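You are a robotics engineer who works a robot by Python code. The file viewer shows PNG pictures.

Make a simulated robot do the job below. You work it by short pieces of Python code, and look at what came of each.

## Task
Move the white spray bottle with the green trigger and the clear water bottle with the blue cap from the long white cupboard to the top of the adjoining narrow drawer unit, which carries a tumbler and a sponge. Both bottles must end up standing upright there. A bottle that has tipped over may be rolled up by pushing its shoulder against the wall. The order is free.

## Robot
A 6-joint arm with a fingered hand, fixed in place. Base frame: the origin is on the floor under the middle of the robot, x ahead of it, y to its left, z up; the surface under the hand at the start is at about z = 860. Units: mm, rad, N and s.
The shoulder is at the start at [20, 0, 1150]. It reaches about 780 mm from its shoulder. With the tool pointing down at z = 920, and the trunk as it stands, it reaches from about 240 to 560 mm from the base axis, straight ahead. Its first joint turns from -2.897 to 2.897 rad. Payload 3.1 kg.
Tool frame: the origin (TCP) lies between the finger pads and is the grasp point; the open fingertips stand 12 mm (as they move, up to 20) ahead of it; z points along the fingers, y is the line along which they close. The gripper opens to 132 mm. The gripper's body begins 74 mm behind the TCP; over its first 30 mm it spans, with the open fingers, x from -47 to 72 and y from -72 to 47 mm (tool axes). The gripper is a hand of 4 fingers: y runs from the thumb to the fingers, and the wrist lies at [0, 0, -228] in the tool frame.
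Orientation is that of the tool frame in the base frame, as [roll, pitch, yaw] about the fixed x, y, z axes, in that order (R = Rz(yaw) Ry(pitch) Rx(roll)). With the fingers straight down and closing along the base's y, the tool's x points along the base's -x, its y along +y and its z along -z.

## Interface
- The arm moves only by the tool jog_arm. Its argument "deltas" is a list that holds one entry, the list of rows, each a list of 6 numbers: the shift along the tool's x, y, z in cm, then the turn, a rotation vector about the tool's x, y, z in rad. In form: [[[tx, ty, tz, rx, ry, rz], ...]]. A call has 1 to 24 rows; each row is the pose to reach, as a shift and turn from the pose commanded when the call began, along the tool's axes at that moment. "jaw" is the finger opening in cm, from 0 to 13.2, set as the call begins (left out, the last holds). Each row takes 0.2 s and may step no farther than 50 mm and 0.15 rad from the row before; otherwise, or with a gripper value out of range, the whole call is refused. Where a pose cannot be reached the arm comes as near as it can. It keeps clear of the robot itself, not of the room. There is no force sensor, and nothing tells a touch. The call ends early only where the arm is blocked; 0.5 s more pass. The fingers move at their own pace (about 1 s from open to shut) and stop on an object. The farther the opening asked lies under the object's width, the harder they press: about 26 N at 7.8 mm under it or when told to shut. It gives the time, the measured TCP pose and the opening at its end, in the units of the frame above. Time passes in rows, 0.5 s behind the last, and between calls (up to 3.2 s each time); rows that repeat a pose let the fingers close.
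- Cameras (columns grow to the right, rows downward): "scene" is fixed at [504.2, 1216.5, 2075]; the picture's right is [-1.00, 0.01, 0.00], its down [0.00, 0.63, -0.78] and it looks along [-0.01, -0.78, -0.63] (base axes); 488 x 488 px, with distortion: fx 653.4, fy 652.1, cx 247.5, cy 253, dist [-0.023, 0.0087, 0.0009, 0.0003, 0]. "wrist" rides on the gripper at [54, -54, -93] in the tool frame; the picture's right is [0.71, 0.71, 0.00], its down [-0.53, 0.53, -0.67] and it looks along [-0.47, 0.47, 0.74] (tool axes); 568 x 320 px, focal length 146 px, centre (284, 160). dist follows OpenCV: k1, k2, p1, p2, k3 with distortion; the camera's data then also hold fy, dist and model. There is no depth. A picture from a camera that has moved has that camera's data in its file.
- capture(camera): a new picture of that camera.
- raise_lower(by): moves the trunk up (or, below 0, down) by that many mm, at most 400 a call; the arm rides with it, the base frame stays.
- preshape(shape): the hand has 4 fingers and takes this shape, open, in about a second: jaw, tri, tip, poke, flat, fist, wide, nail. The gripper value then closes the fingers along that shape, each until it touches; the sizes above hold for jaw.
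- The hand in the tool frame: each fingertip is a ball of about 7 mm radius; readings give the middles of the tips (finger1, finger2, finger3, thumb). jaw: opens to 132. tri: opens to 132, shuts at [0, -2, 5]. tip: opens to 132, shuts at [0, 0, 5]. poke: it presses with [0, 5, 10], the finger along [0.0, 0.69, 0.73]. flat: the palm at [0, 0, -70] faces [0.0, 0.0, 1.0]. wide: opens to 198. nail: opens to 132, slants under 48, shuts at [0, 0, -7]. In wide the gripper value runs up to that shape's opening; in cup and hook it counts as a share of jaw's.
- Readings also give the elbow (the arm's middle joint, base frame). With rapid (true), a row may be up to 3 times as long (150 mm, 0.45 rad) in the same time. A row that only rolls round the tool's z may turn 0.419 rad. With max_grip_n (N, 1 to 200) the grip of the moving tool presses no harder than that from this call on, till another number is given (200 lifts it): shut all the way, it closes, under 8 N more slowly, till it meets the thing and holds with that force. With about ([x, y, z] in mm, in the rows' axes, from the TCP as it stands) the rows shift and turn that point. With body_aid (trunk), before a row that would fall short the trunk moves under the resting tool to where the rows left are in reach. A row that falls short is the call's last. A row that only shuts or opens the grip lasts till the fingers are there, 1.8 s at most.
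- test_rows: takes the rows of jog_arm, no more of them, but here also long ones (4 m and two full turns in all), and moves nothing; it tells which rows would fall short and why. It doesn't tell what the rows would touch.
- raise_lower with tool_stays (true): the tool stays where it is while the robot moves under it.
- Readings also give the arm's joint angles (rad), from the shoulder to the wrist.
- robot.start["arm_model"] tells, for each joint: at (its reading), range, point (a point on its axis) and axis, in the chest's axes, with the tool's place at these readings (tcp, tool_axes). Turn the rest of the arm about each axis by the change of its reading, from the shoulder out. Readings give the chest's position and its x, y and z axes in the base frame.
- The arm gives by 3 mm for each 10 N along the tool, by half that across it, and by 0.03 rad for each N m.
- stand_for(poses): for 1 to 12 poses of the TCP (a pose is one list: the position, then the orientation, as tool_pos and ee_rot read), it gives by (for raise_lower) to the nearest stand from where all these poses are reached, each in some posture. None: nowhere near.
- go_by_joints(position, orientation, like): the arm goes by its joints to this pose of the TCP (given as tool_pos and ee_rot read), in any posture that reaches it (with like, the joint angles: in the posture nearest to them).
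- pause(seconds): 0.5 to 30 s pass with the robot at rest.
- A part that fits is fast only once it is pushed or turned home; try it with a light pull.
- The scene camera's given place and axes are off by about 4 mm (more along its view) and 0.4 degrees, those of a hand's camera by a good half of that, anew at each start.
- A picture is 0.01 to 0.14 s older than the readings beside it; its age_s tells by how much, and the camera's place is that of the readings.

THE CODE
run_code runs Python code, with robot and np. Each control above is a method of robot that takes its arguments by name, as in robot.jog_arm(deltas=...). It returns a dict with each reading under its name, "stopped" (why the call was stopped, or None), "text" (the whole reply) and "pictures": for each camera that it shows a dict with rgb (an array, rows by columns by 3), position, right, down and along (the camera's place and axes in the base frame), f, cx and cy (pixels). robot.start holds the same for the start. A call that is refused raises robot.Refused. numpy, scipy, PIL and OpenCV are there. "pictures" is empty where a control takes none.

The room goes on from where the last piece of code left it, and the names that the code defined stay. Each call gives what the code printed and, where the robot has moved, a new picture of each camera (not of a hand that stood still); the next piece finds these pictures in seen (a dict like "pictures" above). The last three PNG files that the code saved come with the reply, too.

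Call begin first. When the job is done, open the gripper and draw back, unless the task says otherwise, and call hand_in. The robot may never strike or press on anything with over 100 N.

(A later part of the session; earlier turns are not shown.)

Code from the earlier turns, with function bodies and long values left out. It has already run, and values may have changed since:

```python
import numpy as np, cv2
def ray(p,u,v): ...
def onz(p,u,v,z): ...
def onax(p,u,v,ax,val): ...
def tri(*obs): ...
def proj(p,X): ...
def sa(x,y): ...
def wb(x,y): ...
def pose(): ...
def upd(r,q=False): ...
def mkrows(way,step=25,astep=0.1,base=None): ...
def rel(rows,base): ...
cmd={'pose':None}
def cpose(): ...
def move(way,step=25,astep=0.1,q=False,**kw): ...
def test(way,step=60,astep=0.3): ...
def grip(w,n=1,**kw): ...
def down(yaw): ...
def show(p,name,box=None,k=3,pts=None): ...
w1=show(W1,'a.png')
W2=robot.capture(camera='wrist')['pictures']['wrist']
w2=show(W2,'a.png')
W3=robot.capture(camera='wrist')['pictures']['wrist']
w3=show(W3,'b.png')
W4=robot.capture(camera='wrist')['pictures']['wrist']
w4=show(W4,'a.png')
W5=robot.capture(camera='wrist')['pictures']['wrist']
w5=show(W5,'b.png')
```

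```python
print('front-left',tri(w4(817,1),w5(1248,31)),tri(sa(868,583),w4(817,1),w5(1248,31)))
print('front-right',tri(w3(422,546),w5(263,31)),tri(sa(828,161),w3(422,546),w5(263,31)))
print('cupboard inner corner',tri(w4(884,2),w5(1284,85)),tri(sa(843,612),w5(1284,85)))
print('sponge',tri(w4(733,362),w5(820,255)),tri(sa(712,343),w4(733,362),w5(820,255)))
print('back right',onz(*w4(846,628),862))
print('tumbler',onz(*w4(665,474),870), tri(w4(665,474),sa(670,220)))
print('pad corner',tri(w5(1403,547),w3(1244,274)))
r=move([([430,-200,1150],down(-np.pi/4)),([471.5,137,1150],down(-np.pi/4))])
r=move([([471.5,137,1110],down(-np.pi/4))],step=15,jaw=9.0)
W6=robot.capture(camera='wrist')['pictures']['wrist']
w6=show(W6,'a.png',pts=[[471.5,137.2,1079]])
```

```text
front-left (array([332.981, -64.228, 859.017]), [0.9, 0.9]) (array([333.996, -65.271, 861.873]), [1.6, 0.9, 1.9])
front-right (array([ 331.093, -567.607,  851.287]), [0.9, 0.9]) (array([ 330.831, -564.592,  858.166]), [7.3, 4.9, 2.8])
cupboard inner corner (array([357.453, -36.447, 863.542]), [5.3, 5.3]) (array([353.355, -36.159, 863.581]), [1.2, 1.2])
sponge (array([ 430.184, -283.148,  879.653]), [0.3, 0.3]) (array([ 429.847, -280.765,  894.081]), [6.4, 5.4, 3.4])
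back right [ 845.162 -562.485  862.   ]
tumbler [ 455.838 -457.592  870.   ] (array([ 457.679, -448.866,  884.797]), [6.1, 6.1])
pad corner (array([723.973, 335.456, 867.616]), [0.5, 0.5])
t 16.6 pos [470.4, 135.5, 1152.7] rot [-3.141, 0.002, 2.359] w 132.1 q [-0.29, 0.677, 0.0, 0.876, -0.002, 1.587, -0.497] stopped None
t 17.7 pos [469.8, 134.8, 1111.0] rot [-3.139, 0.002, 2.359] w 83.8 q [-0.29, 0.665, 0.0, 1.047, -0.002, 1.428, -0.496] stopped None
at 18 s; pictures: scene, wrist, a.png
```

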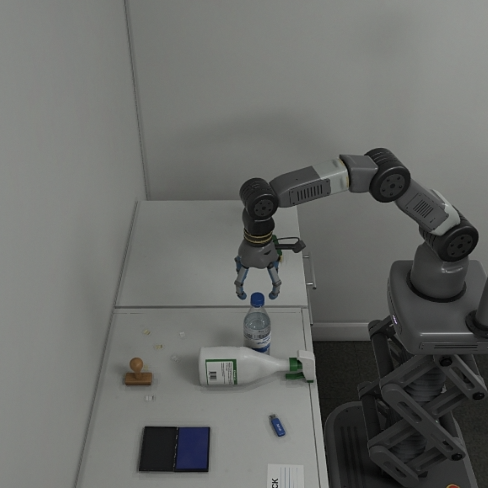

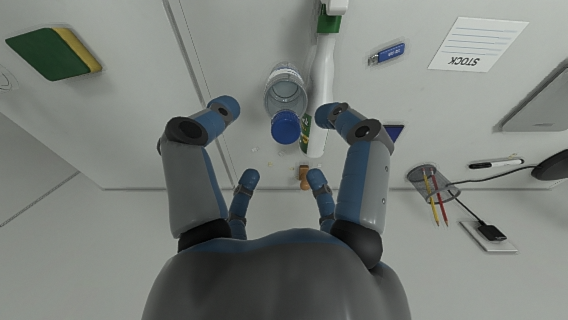

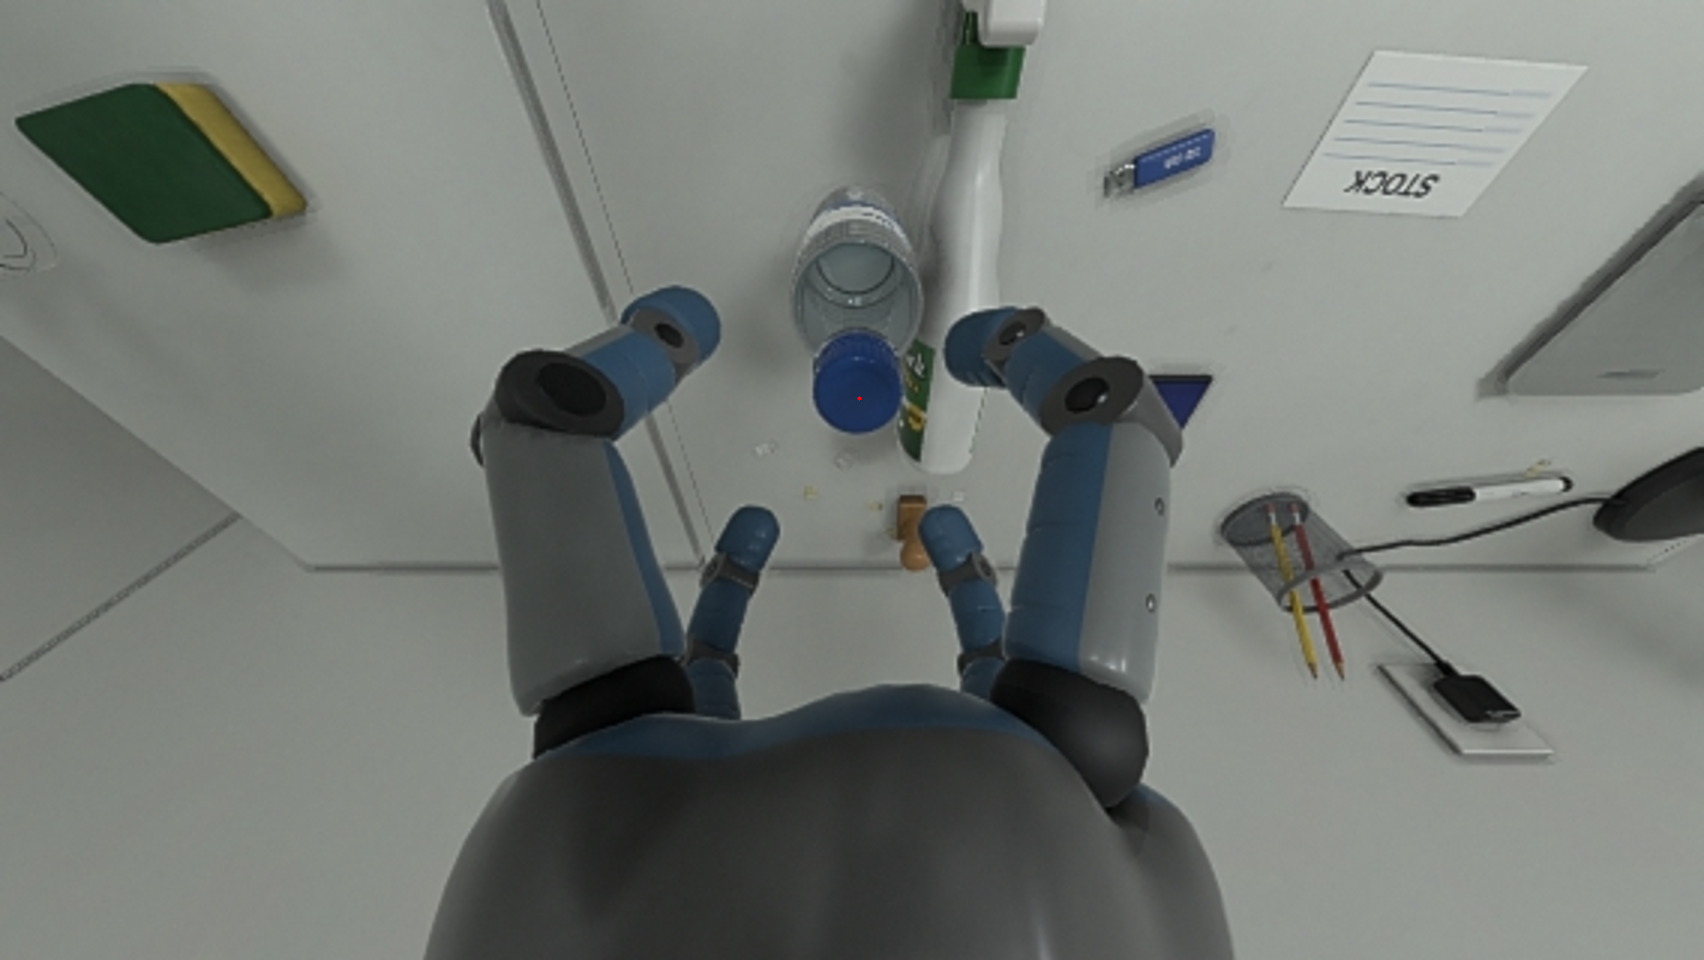

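```python
print(tri(w1(666,306),w2(857,346),w3(852,340),w6(857,392)))
def sync(): cmd['pose']=pose()
r=grip(70,2)
sync()
r=move([([471.3,137.2,1090],down(-np.pi/4))],step=10)
r=move([([471.3,137.2,1072],down(-np.pi/4))],step=8)
print(r['fingertips'])
W7=robot.capture(camera='wrist')['pictures']['wrist']
w7=show(W7,'a.png',box=(184,60,384,240),k=6,pts=[[471.3,137.2,1079]])
S=robot.capture(camera='scene')['pictures']['scene']
s7=show(S,'b.png',box=(200,240,320,390),k=7)
```

```text
(array([ 471.517,  137.157, 1076.909]), [0.5, 1.1, 0.3, 1.1])
t 18.9 pos [469.9, 134.8, 1111.3] rot [-3.141, 0.002, 2.359] w 69.4 q [-0.29, 0.665, 0.0, 1.047, -0.002, 1.428, -0.496] stopped None
[[41.4, -0.1, 5.4], [0.0, 41.5, 5.4], [-40.8, 0.4, 4.8], [0.1, -42.2, 5.4]]
t 20.0 pos [472.6, 137.5, 1090.3] rot [-3.139, 0.002, 2.359] w 69.8 q [-0.293, 0.681, 0.0, 1.098, -0.002, 1.361, -0.494] stopped None
t 21.0 pos [470.8, 137.4, 1071.5] rot [-3.139, 0.002, 2.359] w 69.8 q [-0.295, 0.689, 0.0, 1.15, -0.002, 1.3, -0.492] stopped None
[[41.4, -0.1, 5.4], [0.0, 41.5, 5.4], [-40.8, 0.4, 4.8], [0.1, -42.2, 5.4]]
at 21 s; pictures: scene, wrist, a.png, b.png
```

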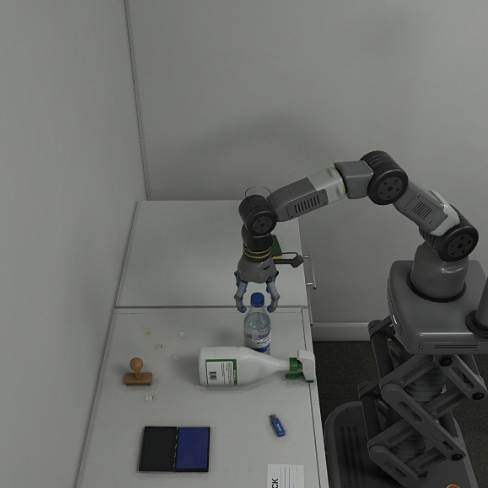

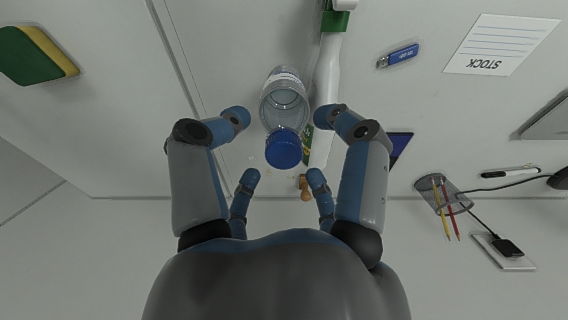

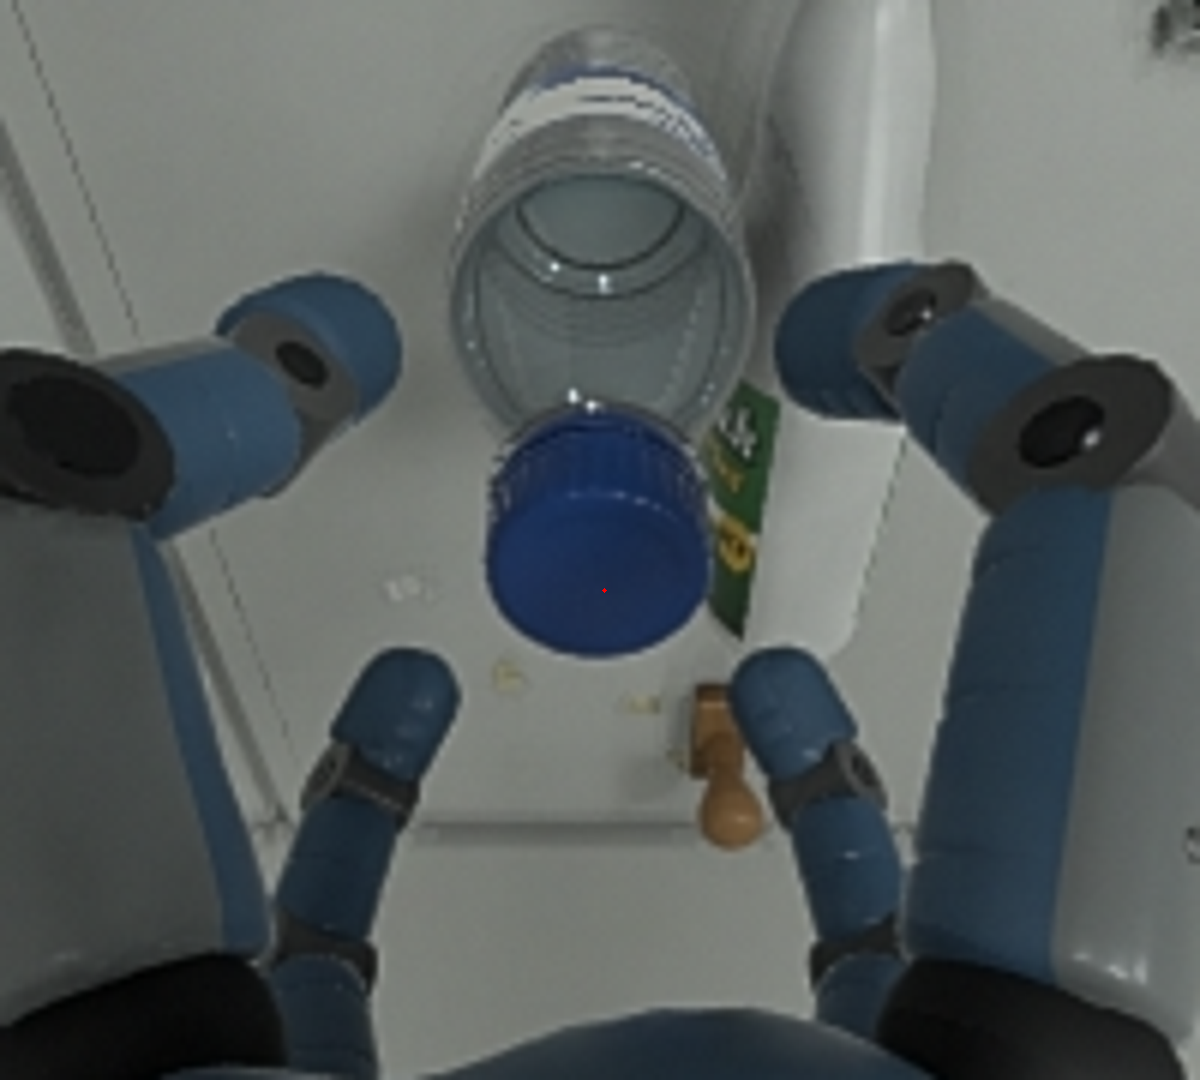

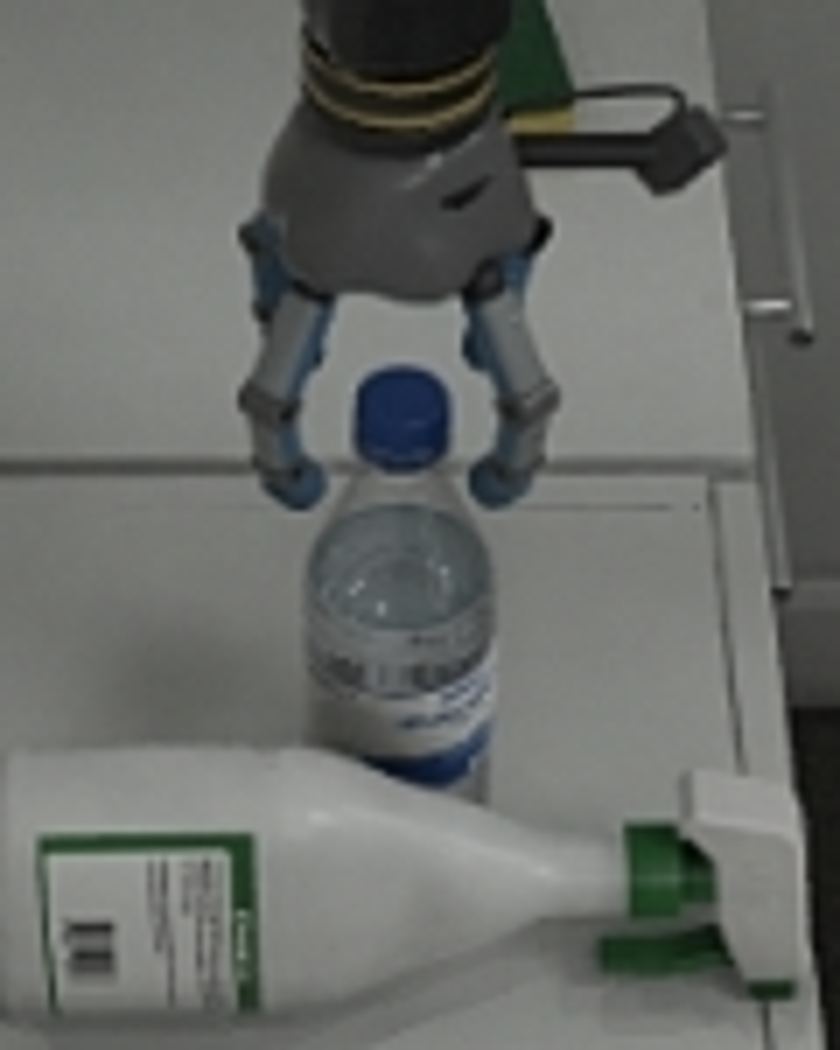

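```python
r=grip(40,2)
r=grip(15,4)
zg=pose()[0].copy()
W8=robot.capture(camera='wrist')['pictures']['wrist']
w8=show(W8,'a.png',box=(184,60,384,240),k=5)
r=move([([471.3,135,1092],down(-np.pi/4))],step=5)
print(r['fingertips'])
W9=robot.capture(camera='wrist')['pictures']['wrist']
w9=show(W9,'b.png',box=(184,60,384,240),k=5)
S=robot.capture(camera='scene')['pictures']['scene']
s7=show(S,'c.png',box=(200,240,320,390),k=6)
```

```text
t 22.5 pos [471.1, 137.4, 1071.6] rot [-3.141, 0.002, 2.359] w 41.8 q [-0.293, 0.689, 0.0, 1.148, -0.002, 1.3, -0.492] stopped None
[[28.5, 0.2, 5.4], [-0.1, 28.1, 4.3], [-27.3, 0.6, 5.2], [-0.6, -26.6, 4.8]]
t 25.0 pos [470.7, 137.7, 1071.7] rot [-3.139, 0.002, 2.359] w 29.9 q [-0.295, 0.686, 0.0, 1.154, -0.002, 1.299, -0.492] stopped None
[[21.2, 0.0, 4.8], [0.5, 19.4, 4.4], [-17.2, 0.2, 3.1], [0.1, -19.9, 3.7]]
t 26.5 pos [472.7, 135.0, 1093.1] rot [-3.139, 0.002, 2.359] w 30.3 q [-0.291, 0.675, 0.0, 1.096, -0.002, 1.368, -0.496] stopped None
[[20.7, 0.8, 5.2], [0.5, 19.4, 4.4], [-17.2, 0.2, 3.1], [0.1, -19.9, 3.7]]
at 26 s; pictures: scene, wrist, a.png, b.png, c.png
```

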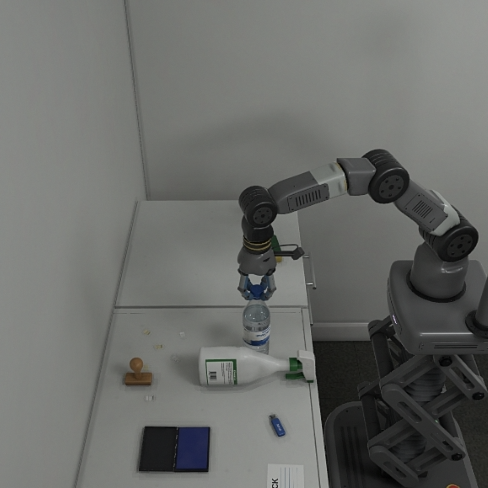

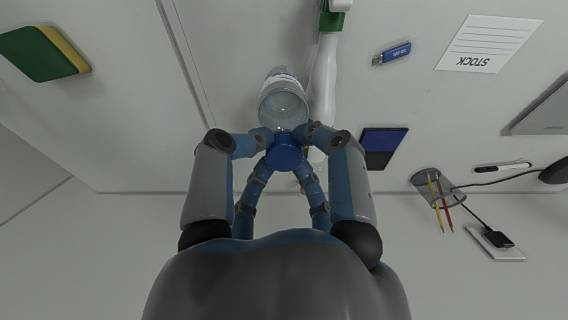

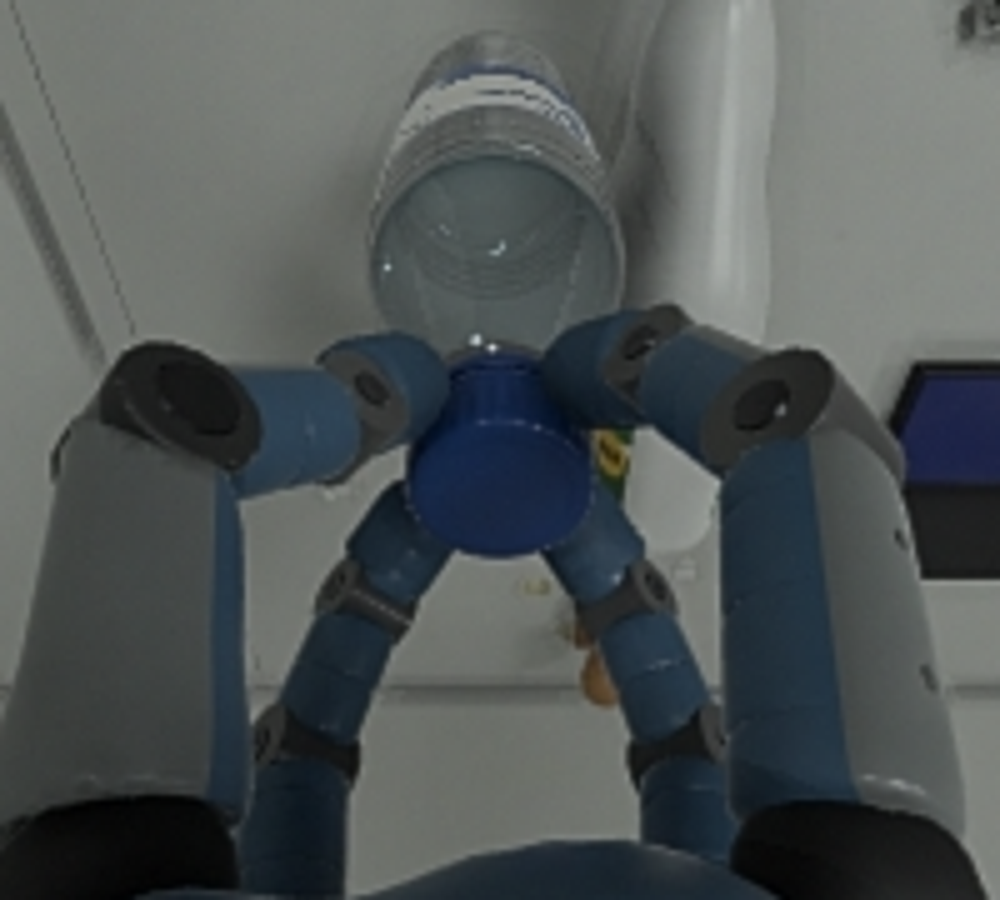

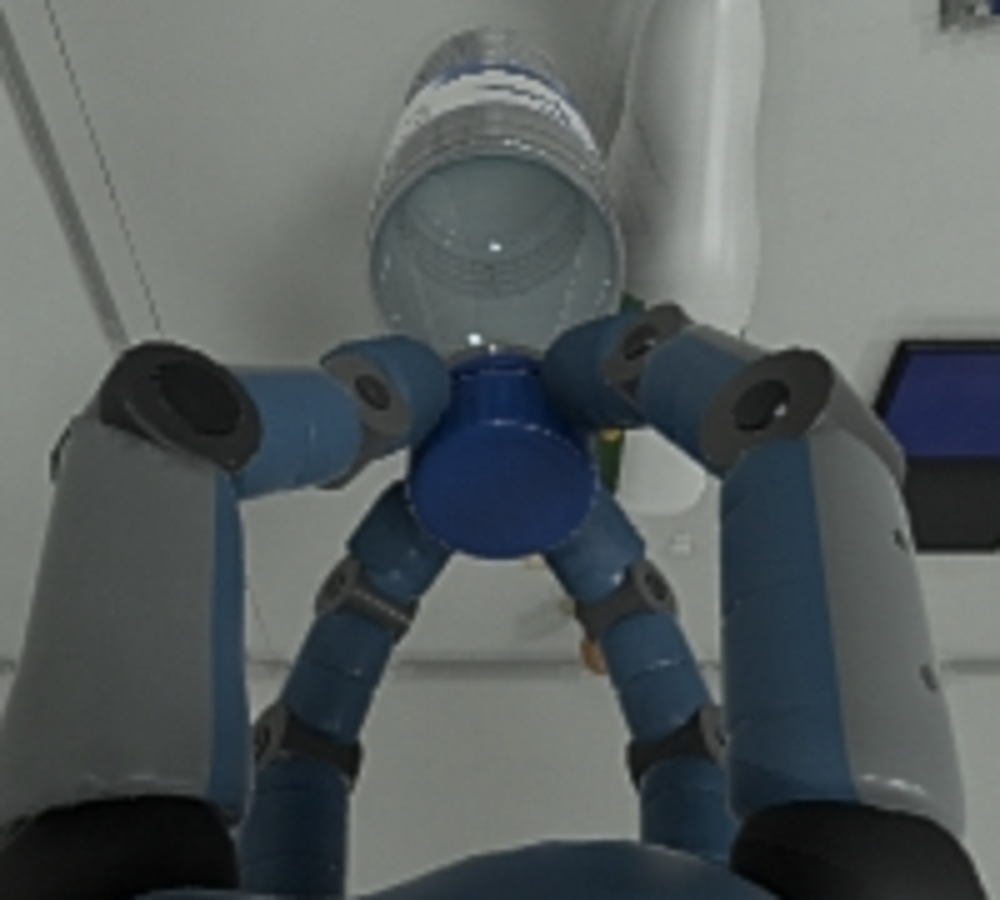

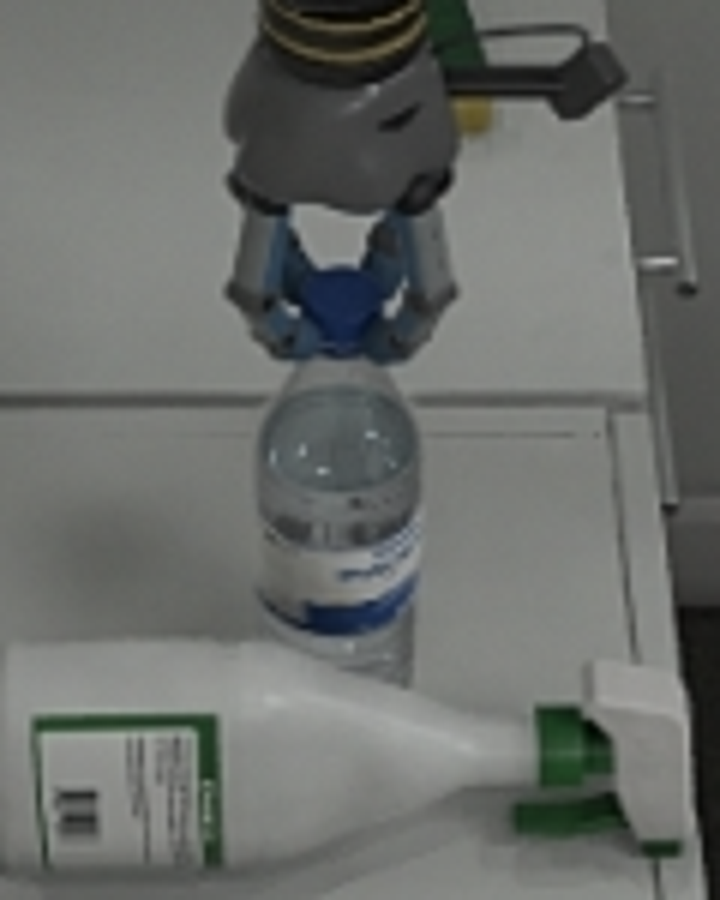

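```python
way=[([471.3,110,1110],down(-np.pi/4)),([500,-50,1110],down(-np.pi/4)),([519,-145,1110],down(-np.pi/4)),([519,-145,1087],down(-np.pi/4))]
t=test(way)
if t['text'].startswith('every'):
    r=move(way,step=14)
    print(r['fingertips'])
W9=robot.capture(camera='wrist')['pictures']['wrist']
w9=show(W9,'b.png',box=(184,60,384,240),k=5)
S=robot.capture(camera='scene')['pictures']['scene']
s7=show(S,'c.png',box=(180,170,300,320),k=6)
```

```text
would fall short: row 6 (row 6: the arm is stretched; short by 7.0 mm and 0.0 rad; another posture of the arm reaches the last pose; with body_aid the robot looks for a place from which the rows are in reach)
fingertips at the last pose, as now bent (base frame): [[504.0, -130.0, 1081.0], [532.0, -131.0, 1082.0], [531.0, -157.0, 1083.0], [505.0, -158.0, 1082.0]]
at 26 s; pictures: scene, wrist, b.png, c.png
```

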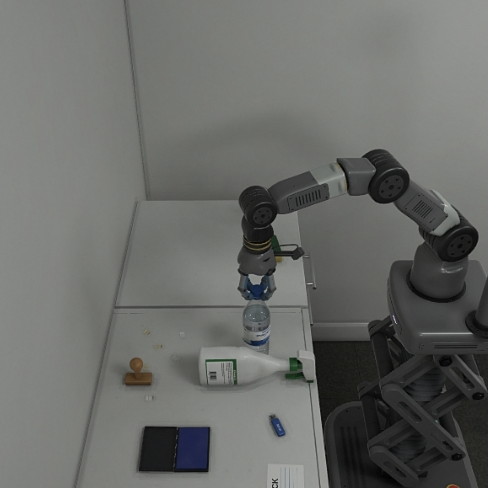

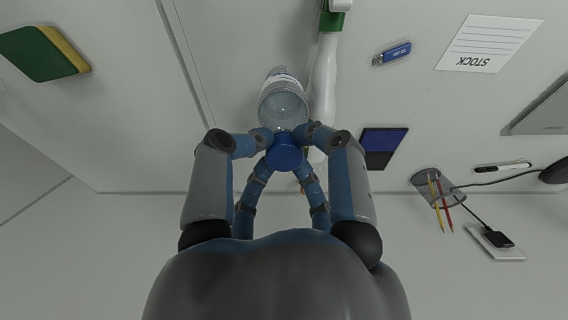

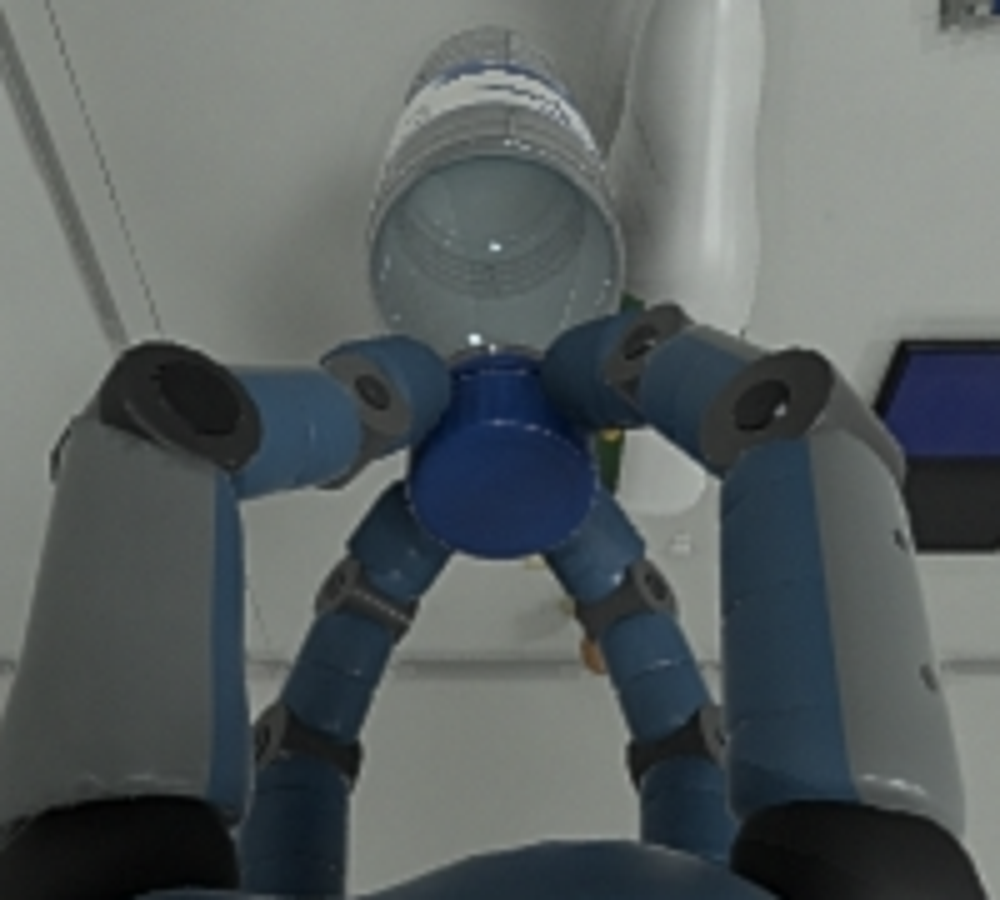

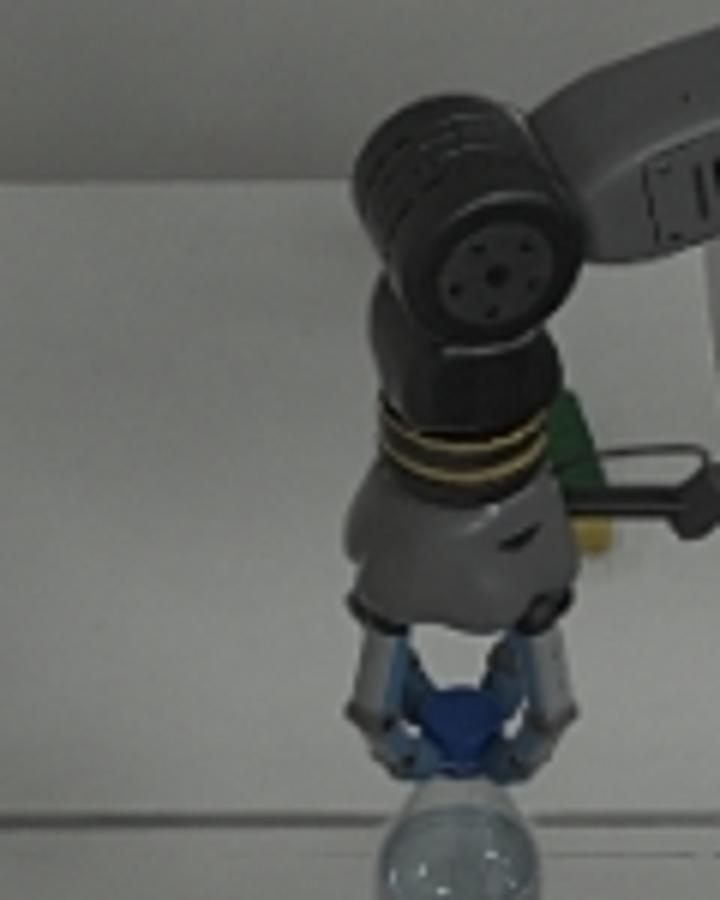

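```python
way=[([471.3,110,1108],down(-np.pi/4)),([485,-50,1108],down(-np.pi/4)),([494,-143,1108],down(-np.pi/4)),([494,-143,1087],down(-np.pi/4))]
t=test(way)
if t['text'].startswith('every'):
    r=move(way,step=14)
    print(r['fingertips'])
W9=robot.capture(camera='wrist')['pictures']['wrist']
w9=show(W9,'b.png',box=(184,60,384,240),k=5)
S=robot.capture(camera='scene')['pictures']['scene']
s7=show(S,'c.png',box=(190,170,310,320),k=6)
```

```text
every row is in reach
fingertips at the last pose, as now bent (base frame): [[479.0, -128.0, 1081.0], [507.0, -129.0, 1082.0], [506.0, -154.0, 1083.0], [480.0, -156.0, 1082.0]]
t 32.5 pos [495.0, -143.5, 1085.3] rot [-3.138, 0.001, 2.35] w 30.4 q [0.295, 0.801, 0.0, 0.902, 0.0, 1.438, -1.073] stopped None
[[20.2, 0.0, 4.4], [0.5, 19.4, 4.4], [-18.5, 0.3, 4.1], [0.1, -19.9, 3.7]]
at 33 s; pictures: scene, wrist, b.png, c.png
```

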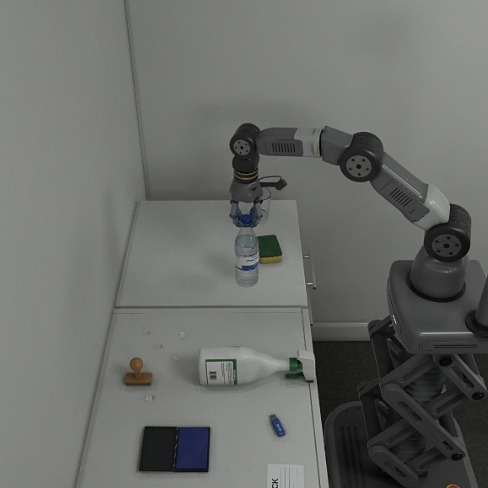

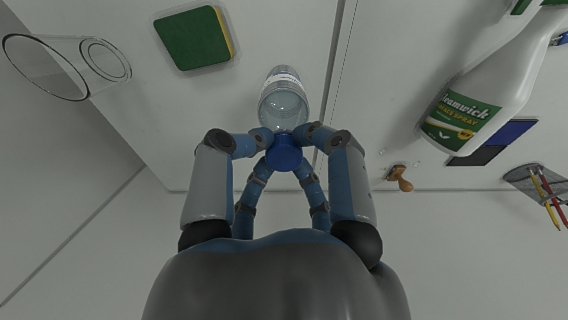

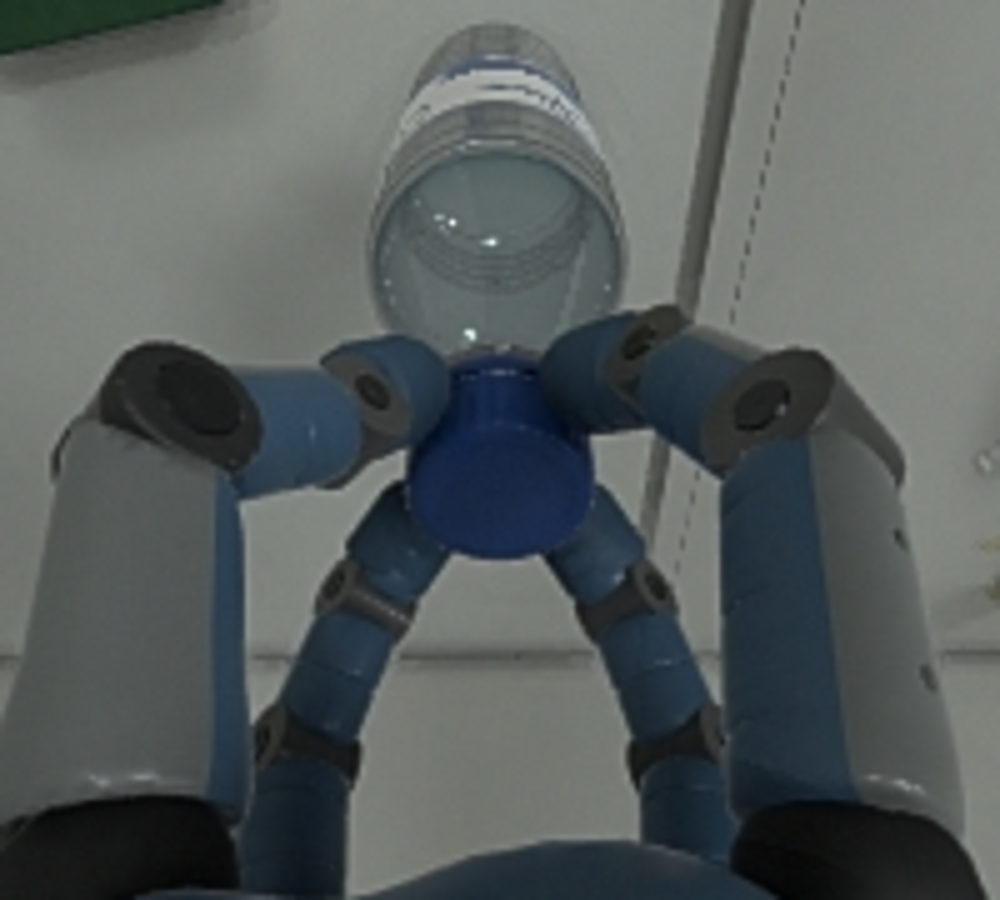

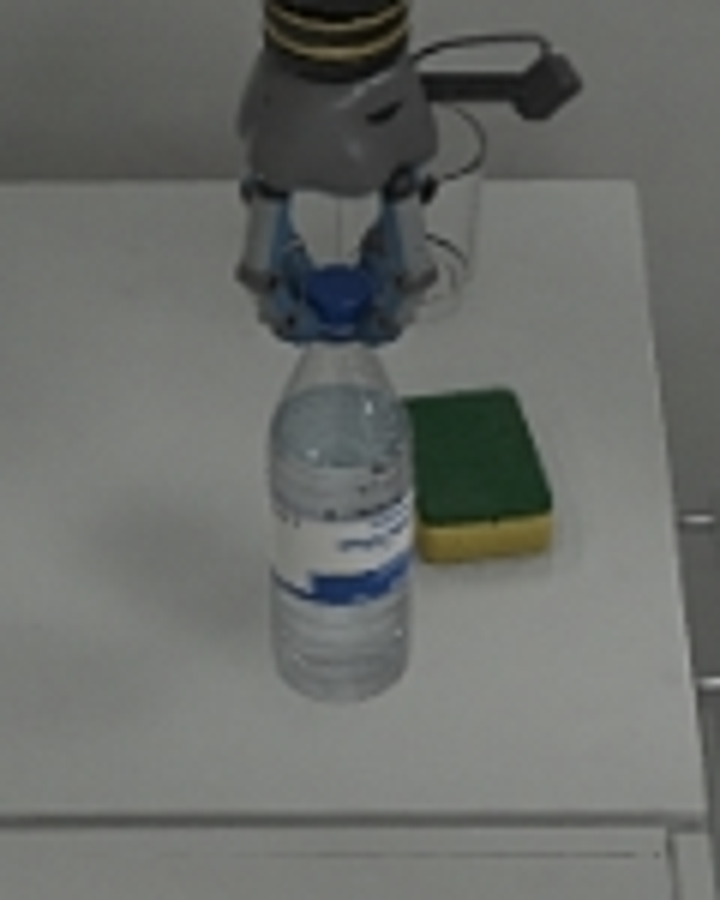

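```python
for z in [1079,1075,1073,1071,1069.5]:
    r=move([([494,-143,z],down(-np.pi/4))],step=3,q=True)
    print(z,r['tool_pos'],r['ee_rot'],r['gripper_width'],r['fingertips'])
W9=robot.capture(camera='wrist')['pictures']['wrist']
w9=show(W9,'b.png',box=(184,60,384,240),k=5)
S=robot.capture(camera='scene')['pictures']['scene']
s7=show(S,'c.png',box=(190,170,310,320),k=6)
```

```text
1079 [494.2, -143.0, 1077.6] [-3.138, 0.001, 2.35] 30.4 [[20.2, 0.0, 4.4], [0.5, 19.4, 4.4], [-18.5, 0.3, 4.1], [0.1, -19.9, 3.7]]
1075 [493.7, -143.4, 1074.2] [-3.138, 0.001, 2.35] 30.4 [[20.2, 0.0, 4.4], [0.5, 19.4, 4.4], [-18.5, 0.3, 4.1], [0.1, -19.9, 3.7]]
1073 [493.9, -142.1, 1073.0] [-3.138, 0.001, 2.35] 30.3 [[20.2, 0.0, 4.4], [0.5, 19.4, 4.4], [-18.5, 0.3, 4.1], [0.1, -19.9, 3.7]]
1071 [493.2, -143.6, 1070.6] [-3.138, 0.001, 2.35] 30.3 [[20.2, 0.0, 4.4], [0.5, 19.4, 4.4], [-18.5, 0.3, 4.1], [0.1, -19.9, 3.7]]
1069.5 [493.4, -143.4, 1070.1] [-3.138, 0.003, 2.35] 30.0 [[20.2, 0.0, 4.4], [0.5, 19.4, 4.4], [-18.5, 0.3, 4.1], [0.1, -19.9, 3.7]]
at 37 s; pictures: scene, wrist, b.png, c.png
```

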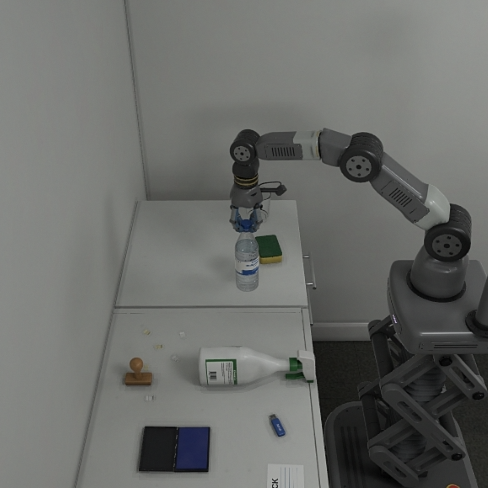

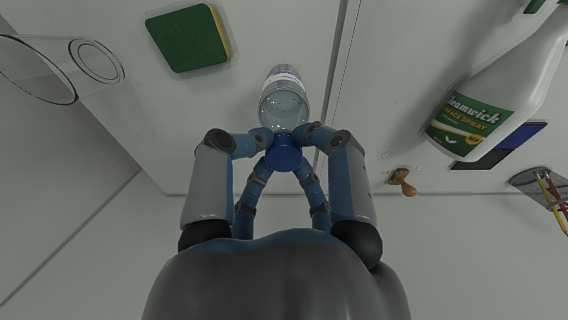

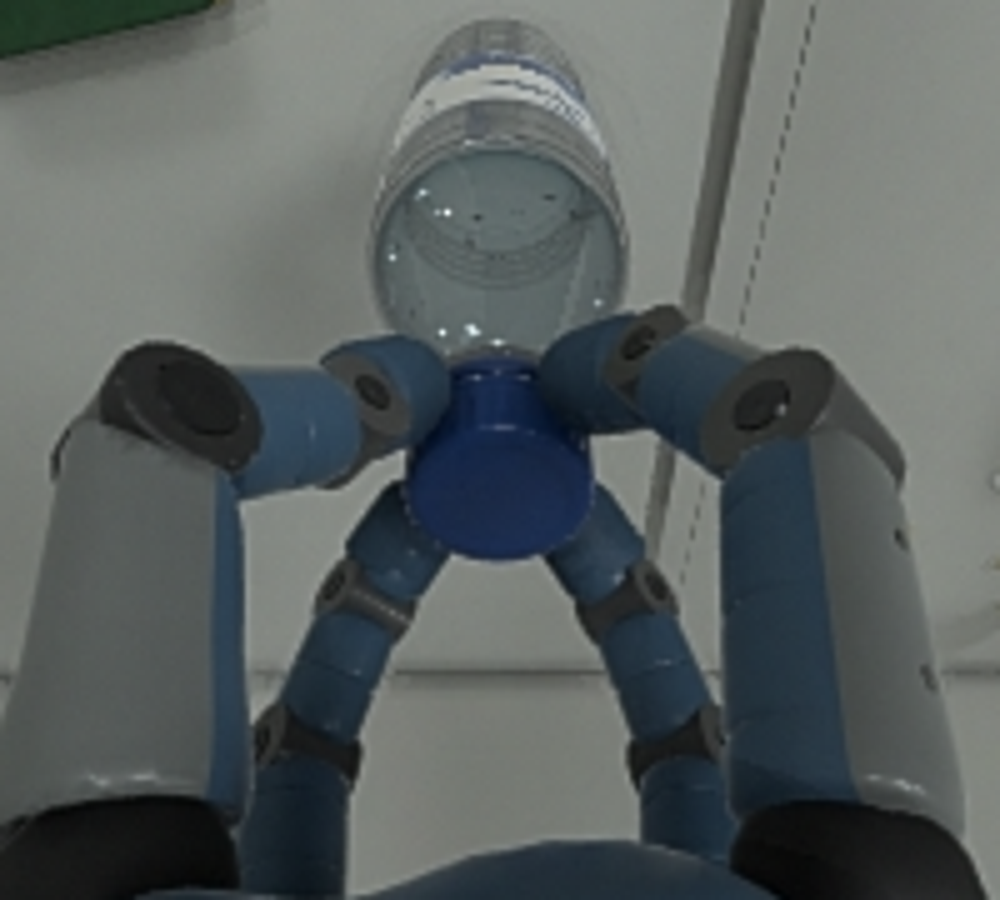

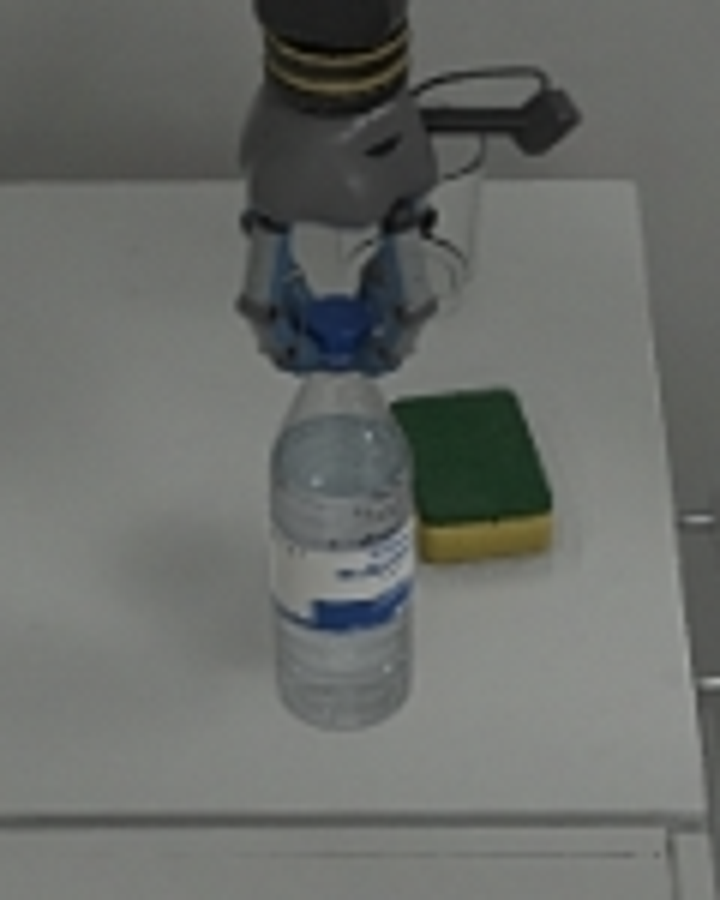

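```python
r=grip(34,3)
r=grip(75,4)
W9=robot.capture(camera='wrist')['pictures']['wrist']
w9=show(W9,'b.png',box=(184,60,384,240),k=5)
r=move([([494,-143,1105],down(-np.pi/4)),([470,-130,1140],down(-np.pi/4))],step=12)
S=robot.capture(camera='scene')['pictures']['scene']
s7=show(S,'c.png',box=(190,170,310,320),k=6)
```

```text
t 37.9 pos [492.2, -142.2, 1071.0] rot [-3.138, 0.001, 2.35] w 33.5 q [0.293, 0.803, 0.0, 0.96, 0.0, 1.379, -1.072] stopped None
[[23.2, -0.5, 4.5], [0.0, 20.5, 5.1], [-19.8, -0.1, 4.1], [-0.2, -22.1, 4.3]]
t 39.3 pos [494.4, -142.0, 1069.0] rot [-3.138, 0.001, 2.35] w 74.8 q [0.293, 0.801, 0.0, 0.962, 0.0, 1.377, -1.072] stopped None
[[44.2, 0.1, 4.1], [0.4, 43.8, 5.4], [-45.5, 0.0, 5.0], [0.5, -44.8, 5.1]]
t 41.1 pos [468.8, -128.8, 1140.6] rot [-3.138, 0.003, 2.35] w 74.8 q [0.281, 0.658, 0.0, 0.953, -0.002, 1.527, -1.059] stopped None
at 41 s; pictures: scene, wrist, b.png, c.png
```

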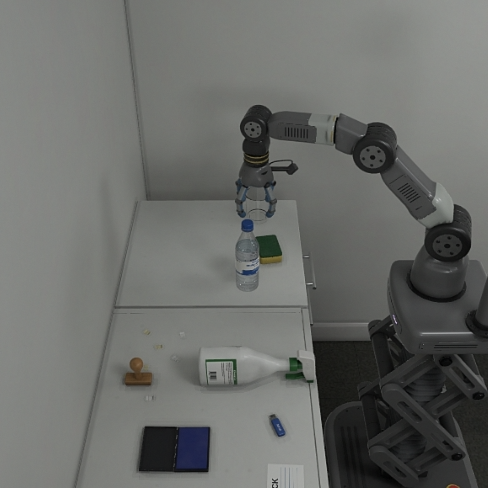

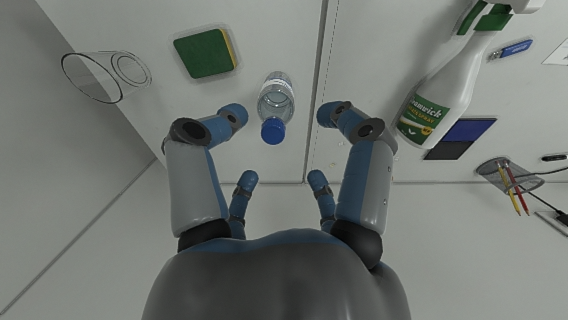

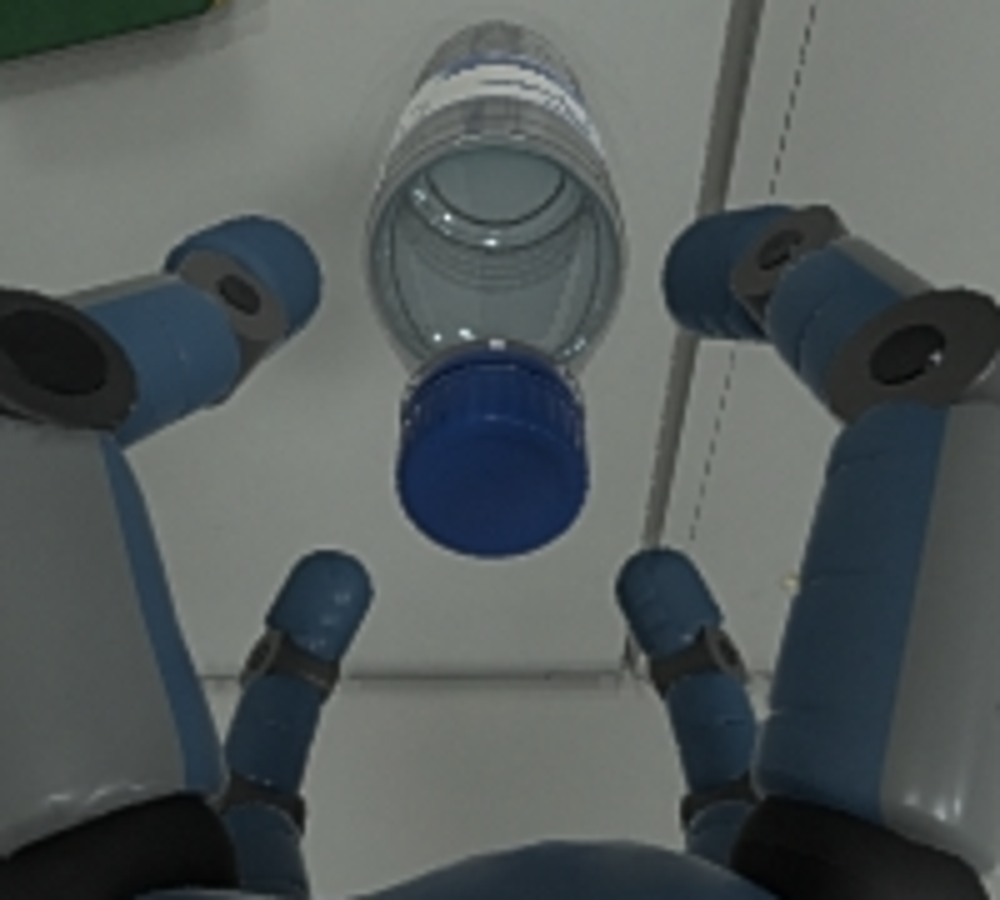

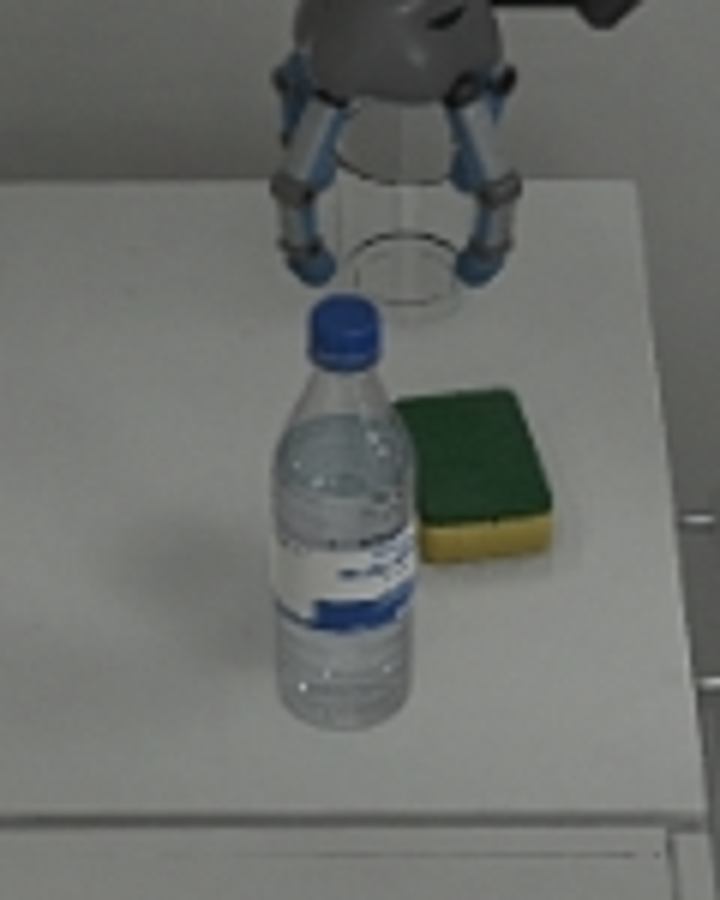

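```python
r=move([([450,60,1140],down(-np.pi/4)),([480,198,1080],down(-np.pi/4))],jaw=13.2)
WA=robot.capture(camera='wrist')['pictures']['wrist']
wA=show(WA,'a.png')
r=move([([500,110,1040],down(np.pi/4))],astep=0.13)
WB=robot.capture(camera='wrist')['pictures']['wrist']
wB=show(WB,'b.png')
r=move([([490,60,980],down(np.pi/4))],astep=0.13,step=15)
WC=robot.capture(camera='wrist')['pictures']['wrist']
wC=show(WC,'c.png')
```

```text
t 45.1 pos [480.3, 199.3, 1080.8] rot [-3.138, 0.003, 2.35] w 131.1 q [-0.407, 0.841, 0.0, 0.843, -0.002, 1.456, -0.372] stopped None
t 48.1 pos [501.0, 109.7, 1039.6] rot [3.138, -0.006, -2.36] w 131.1 q [-0.223, 0.822, 0.0, 1.035, 0.0, 1.29, -2.129] stopped None
t 49.8 pos [488.6, 59.6, 980.6] rot [3.139, -0.006, -2.363] w 131.1 q [-0.126, 0.808, 0.0, 1.286, 0.0, 1.051, -2.224] stopped None
at 50 s; pictures: scene, wrist, a.png, b.png, c.png
```

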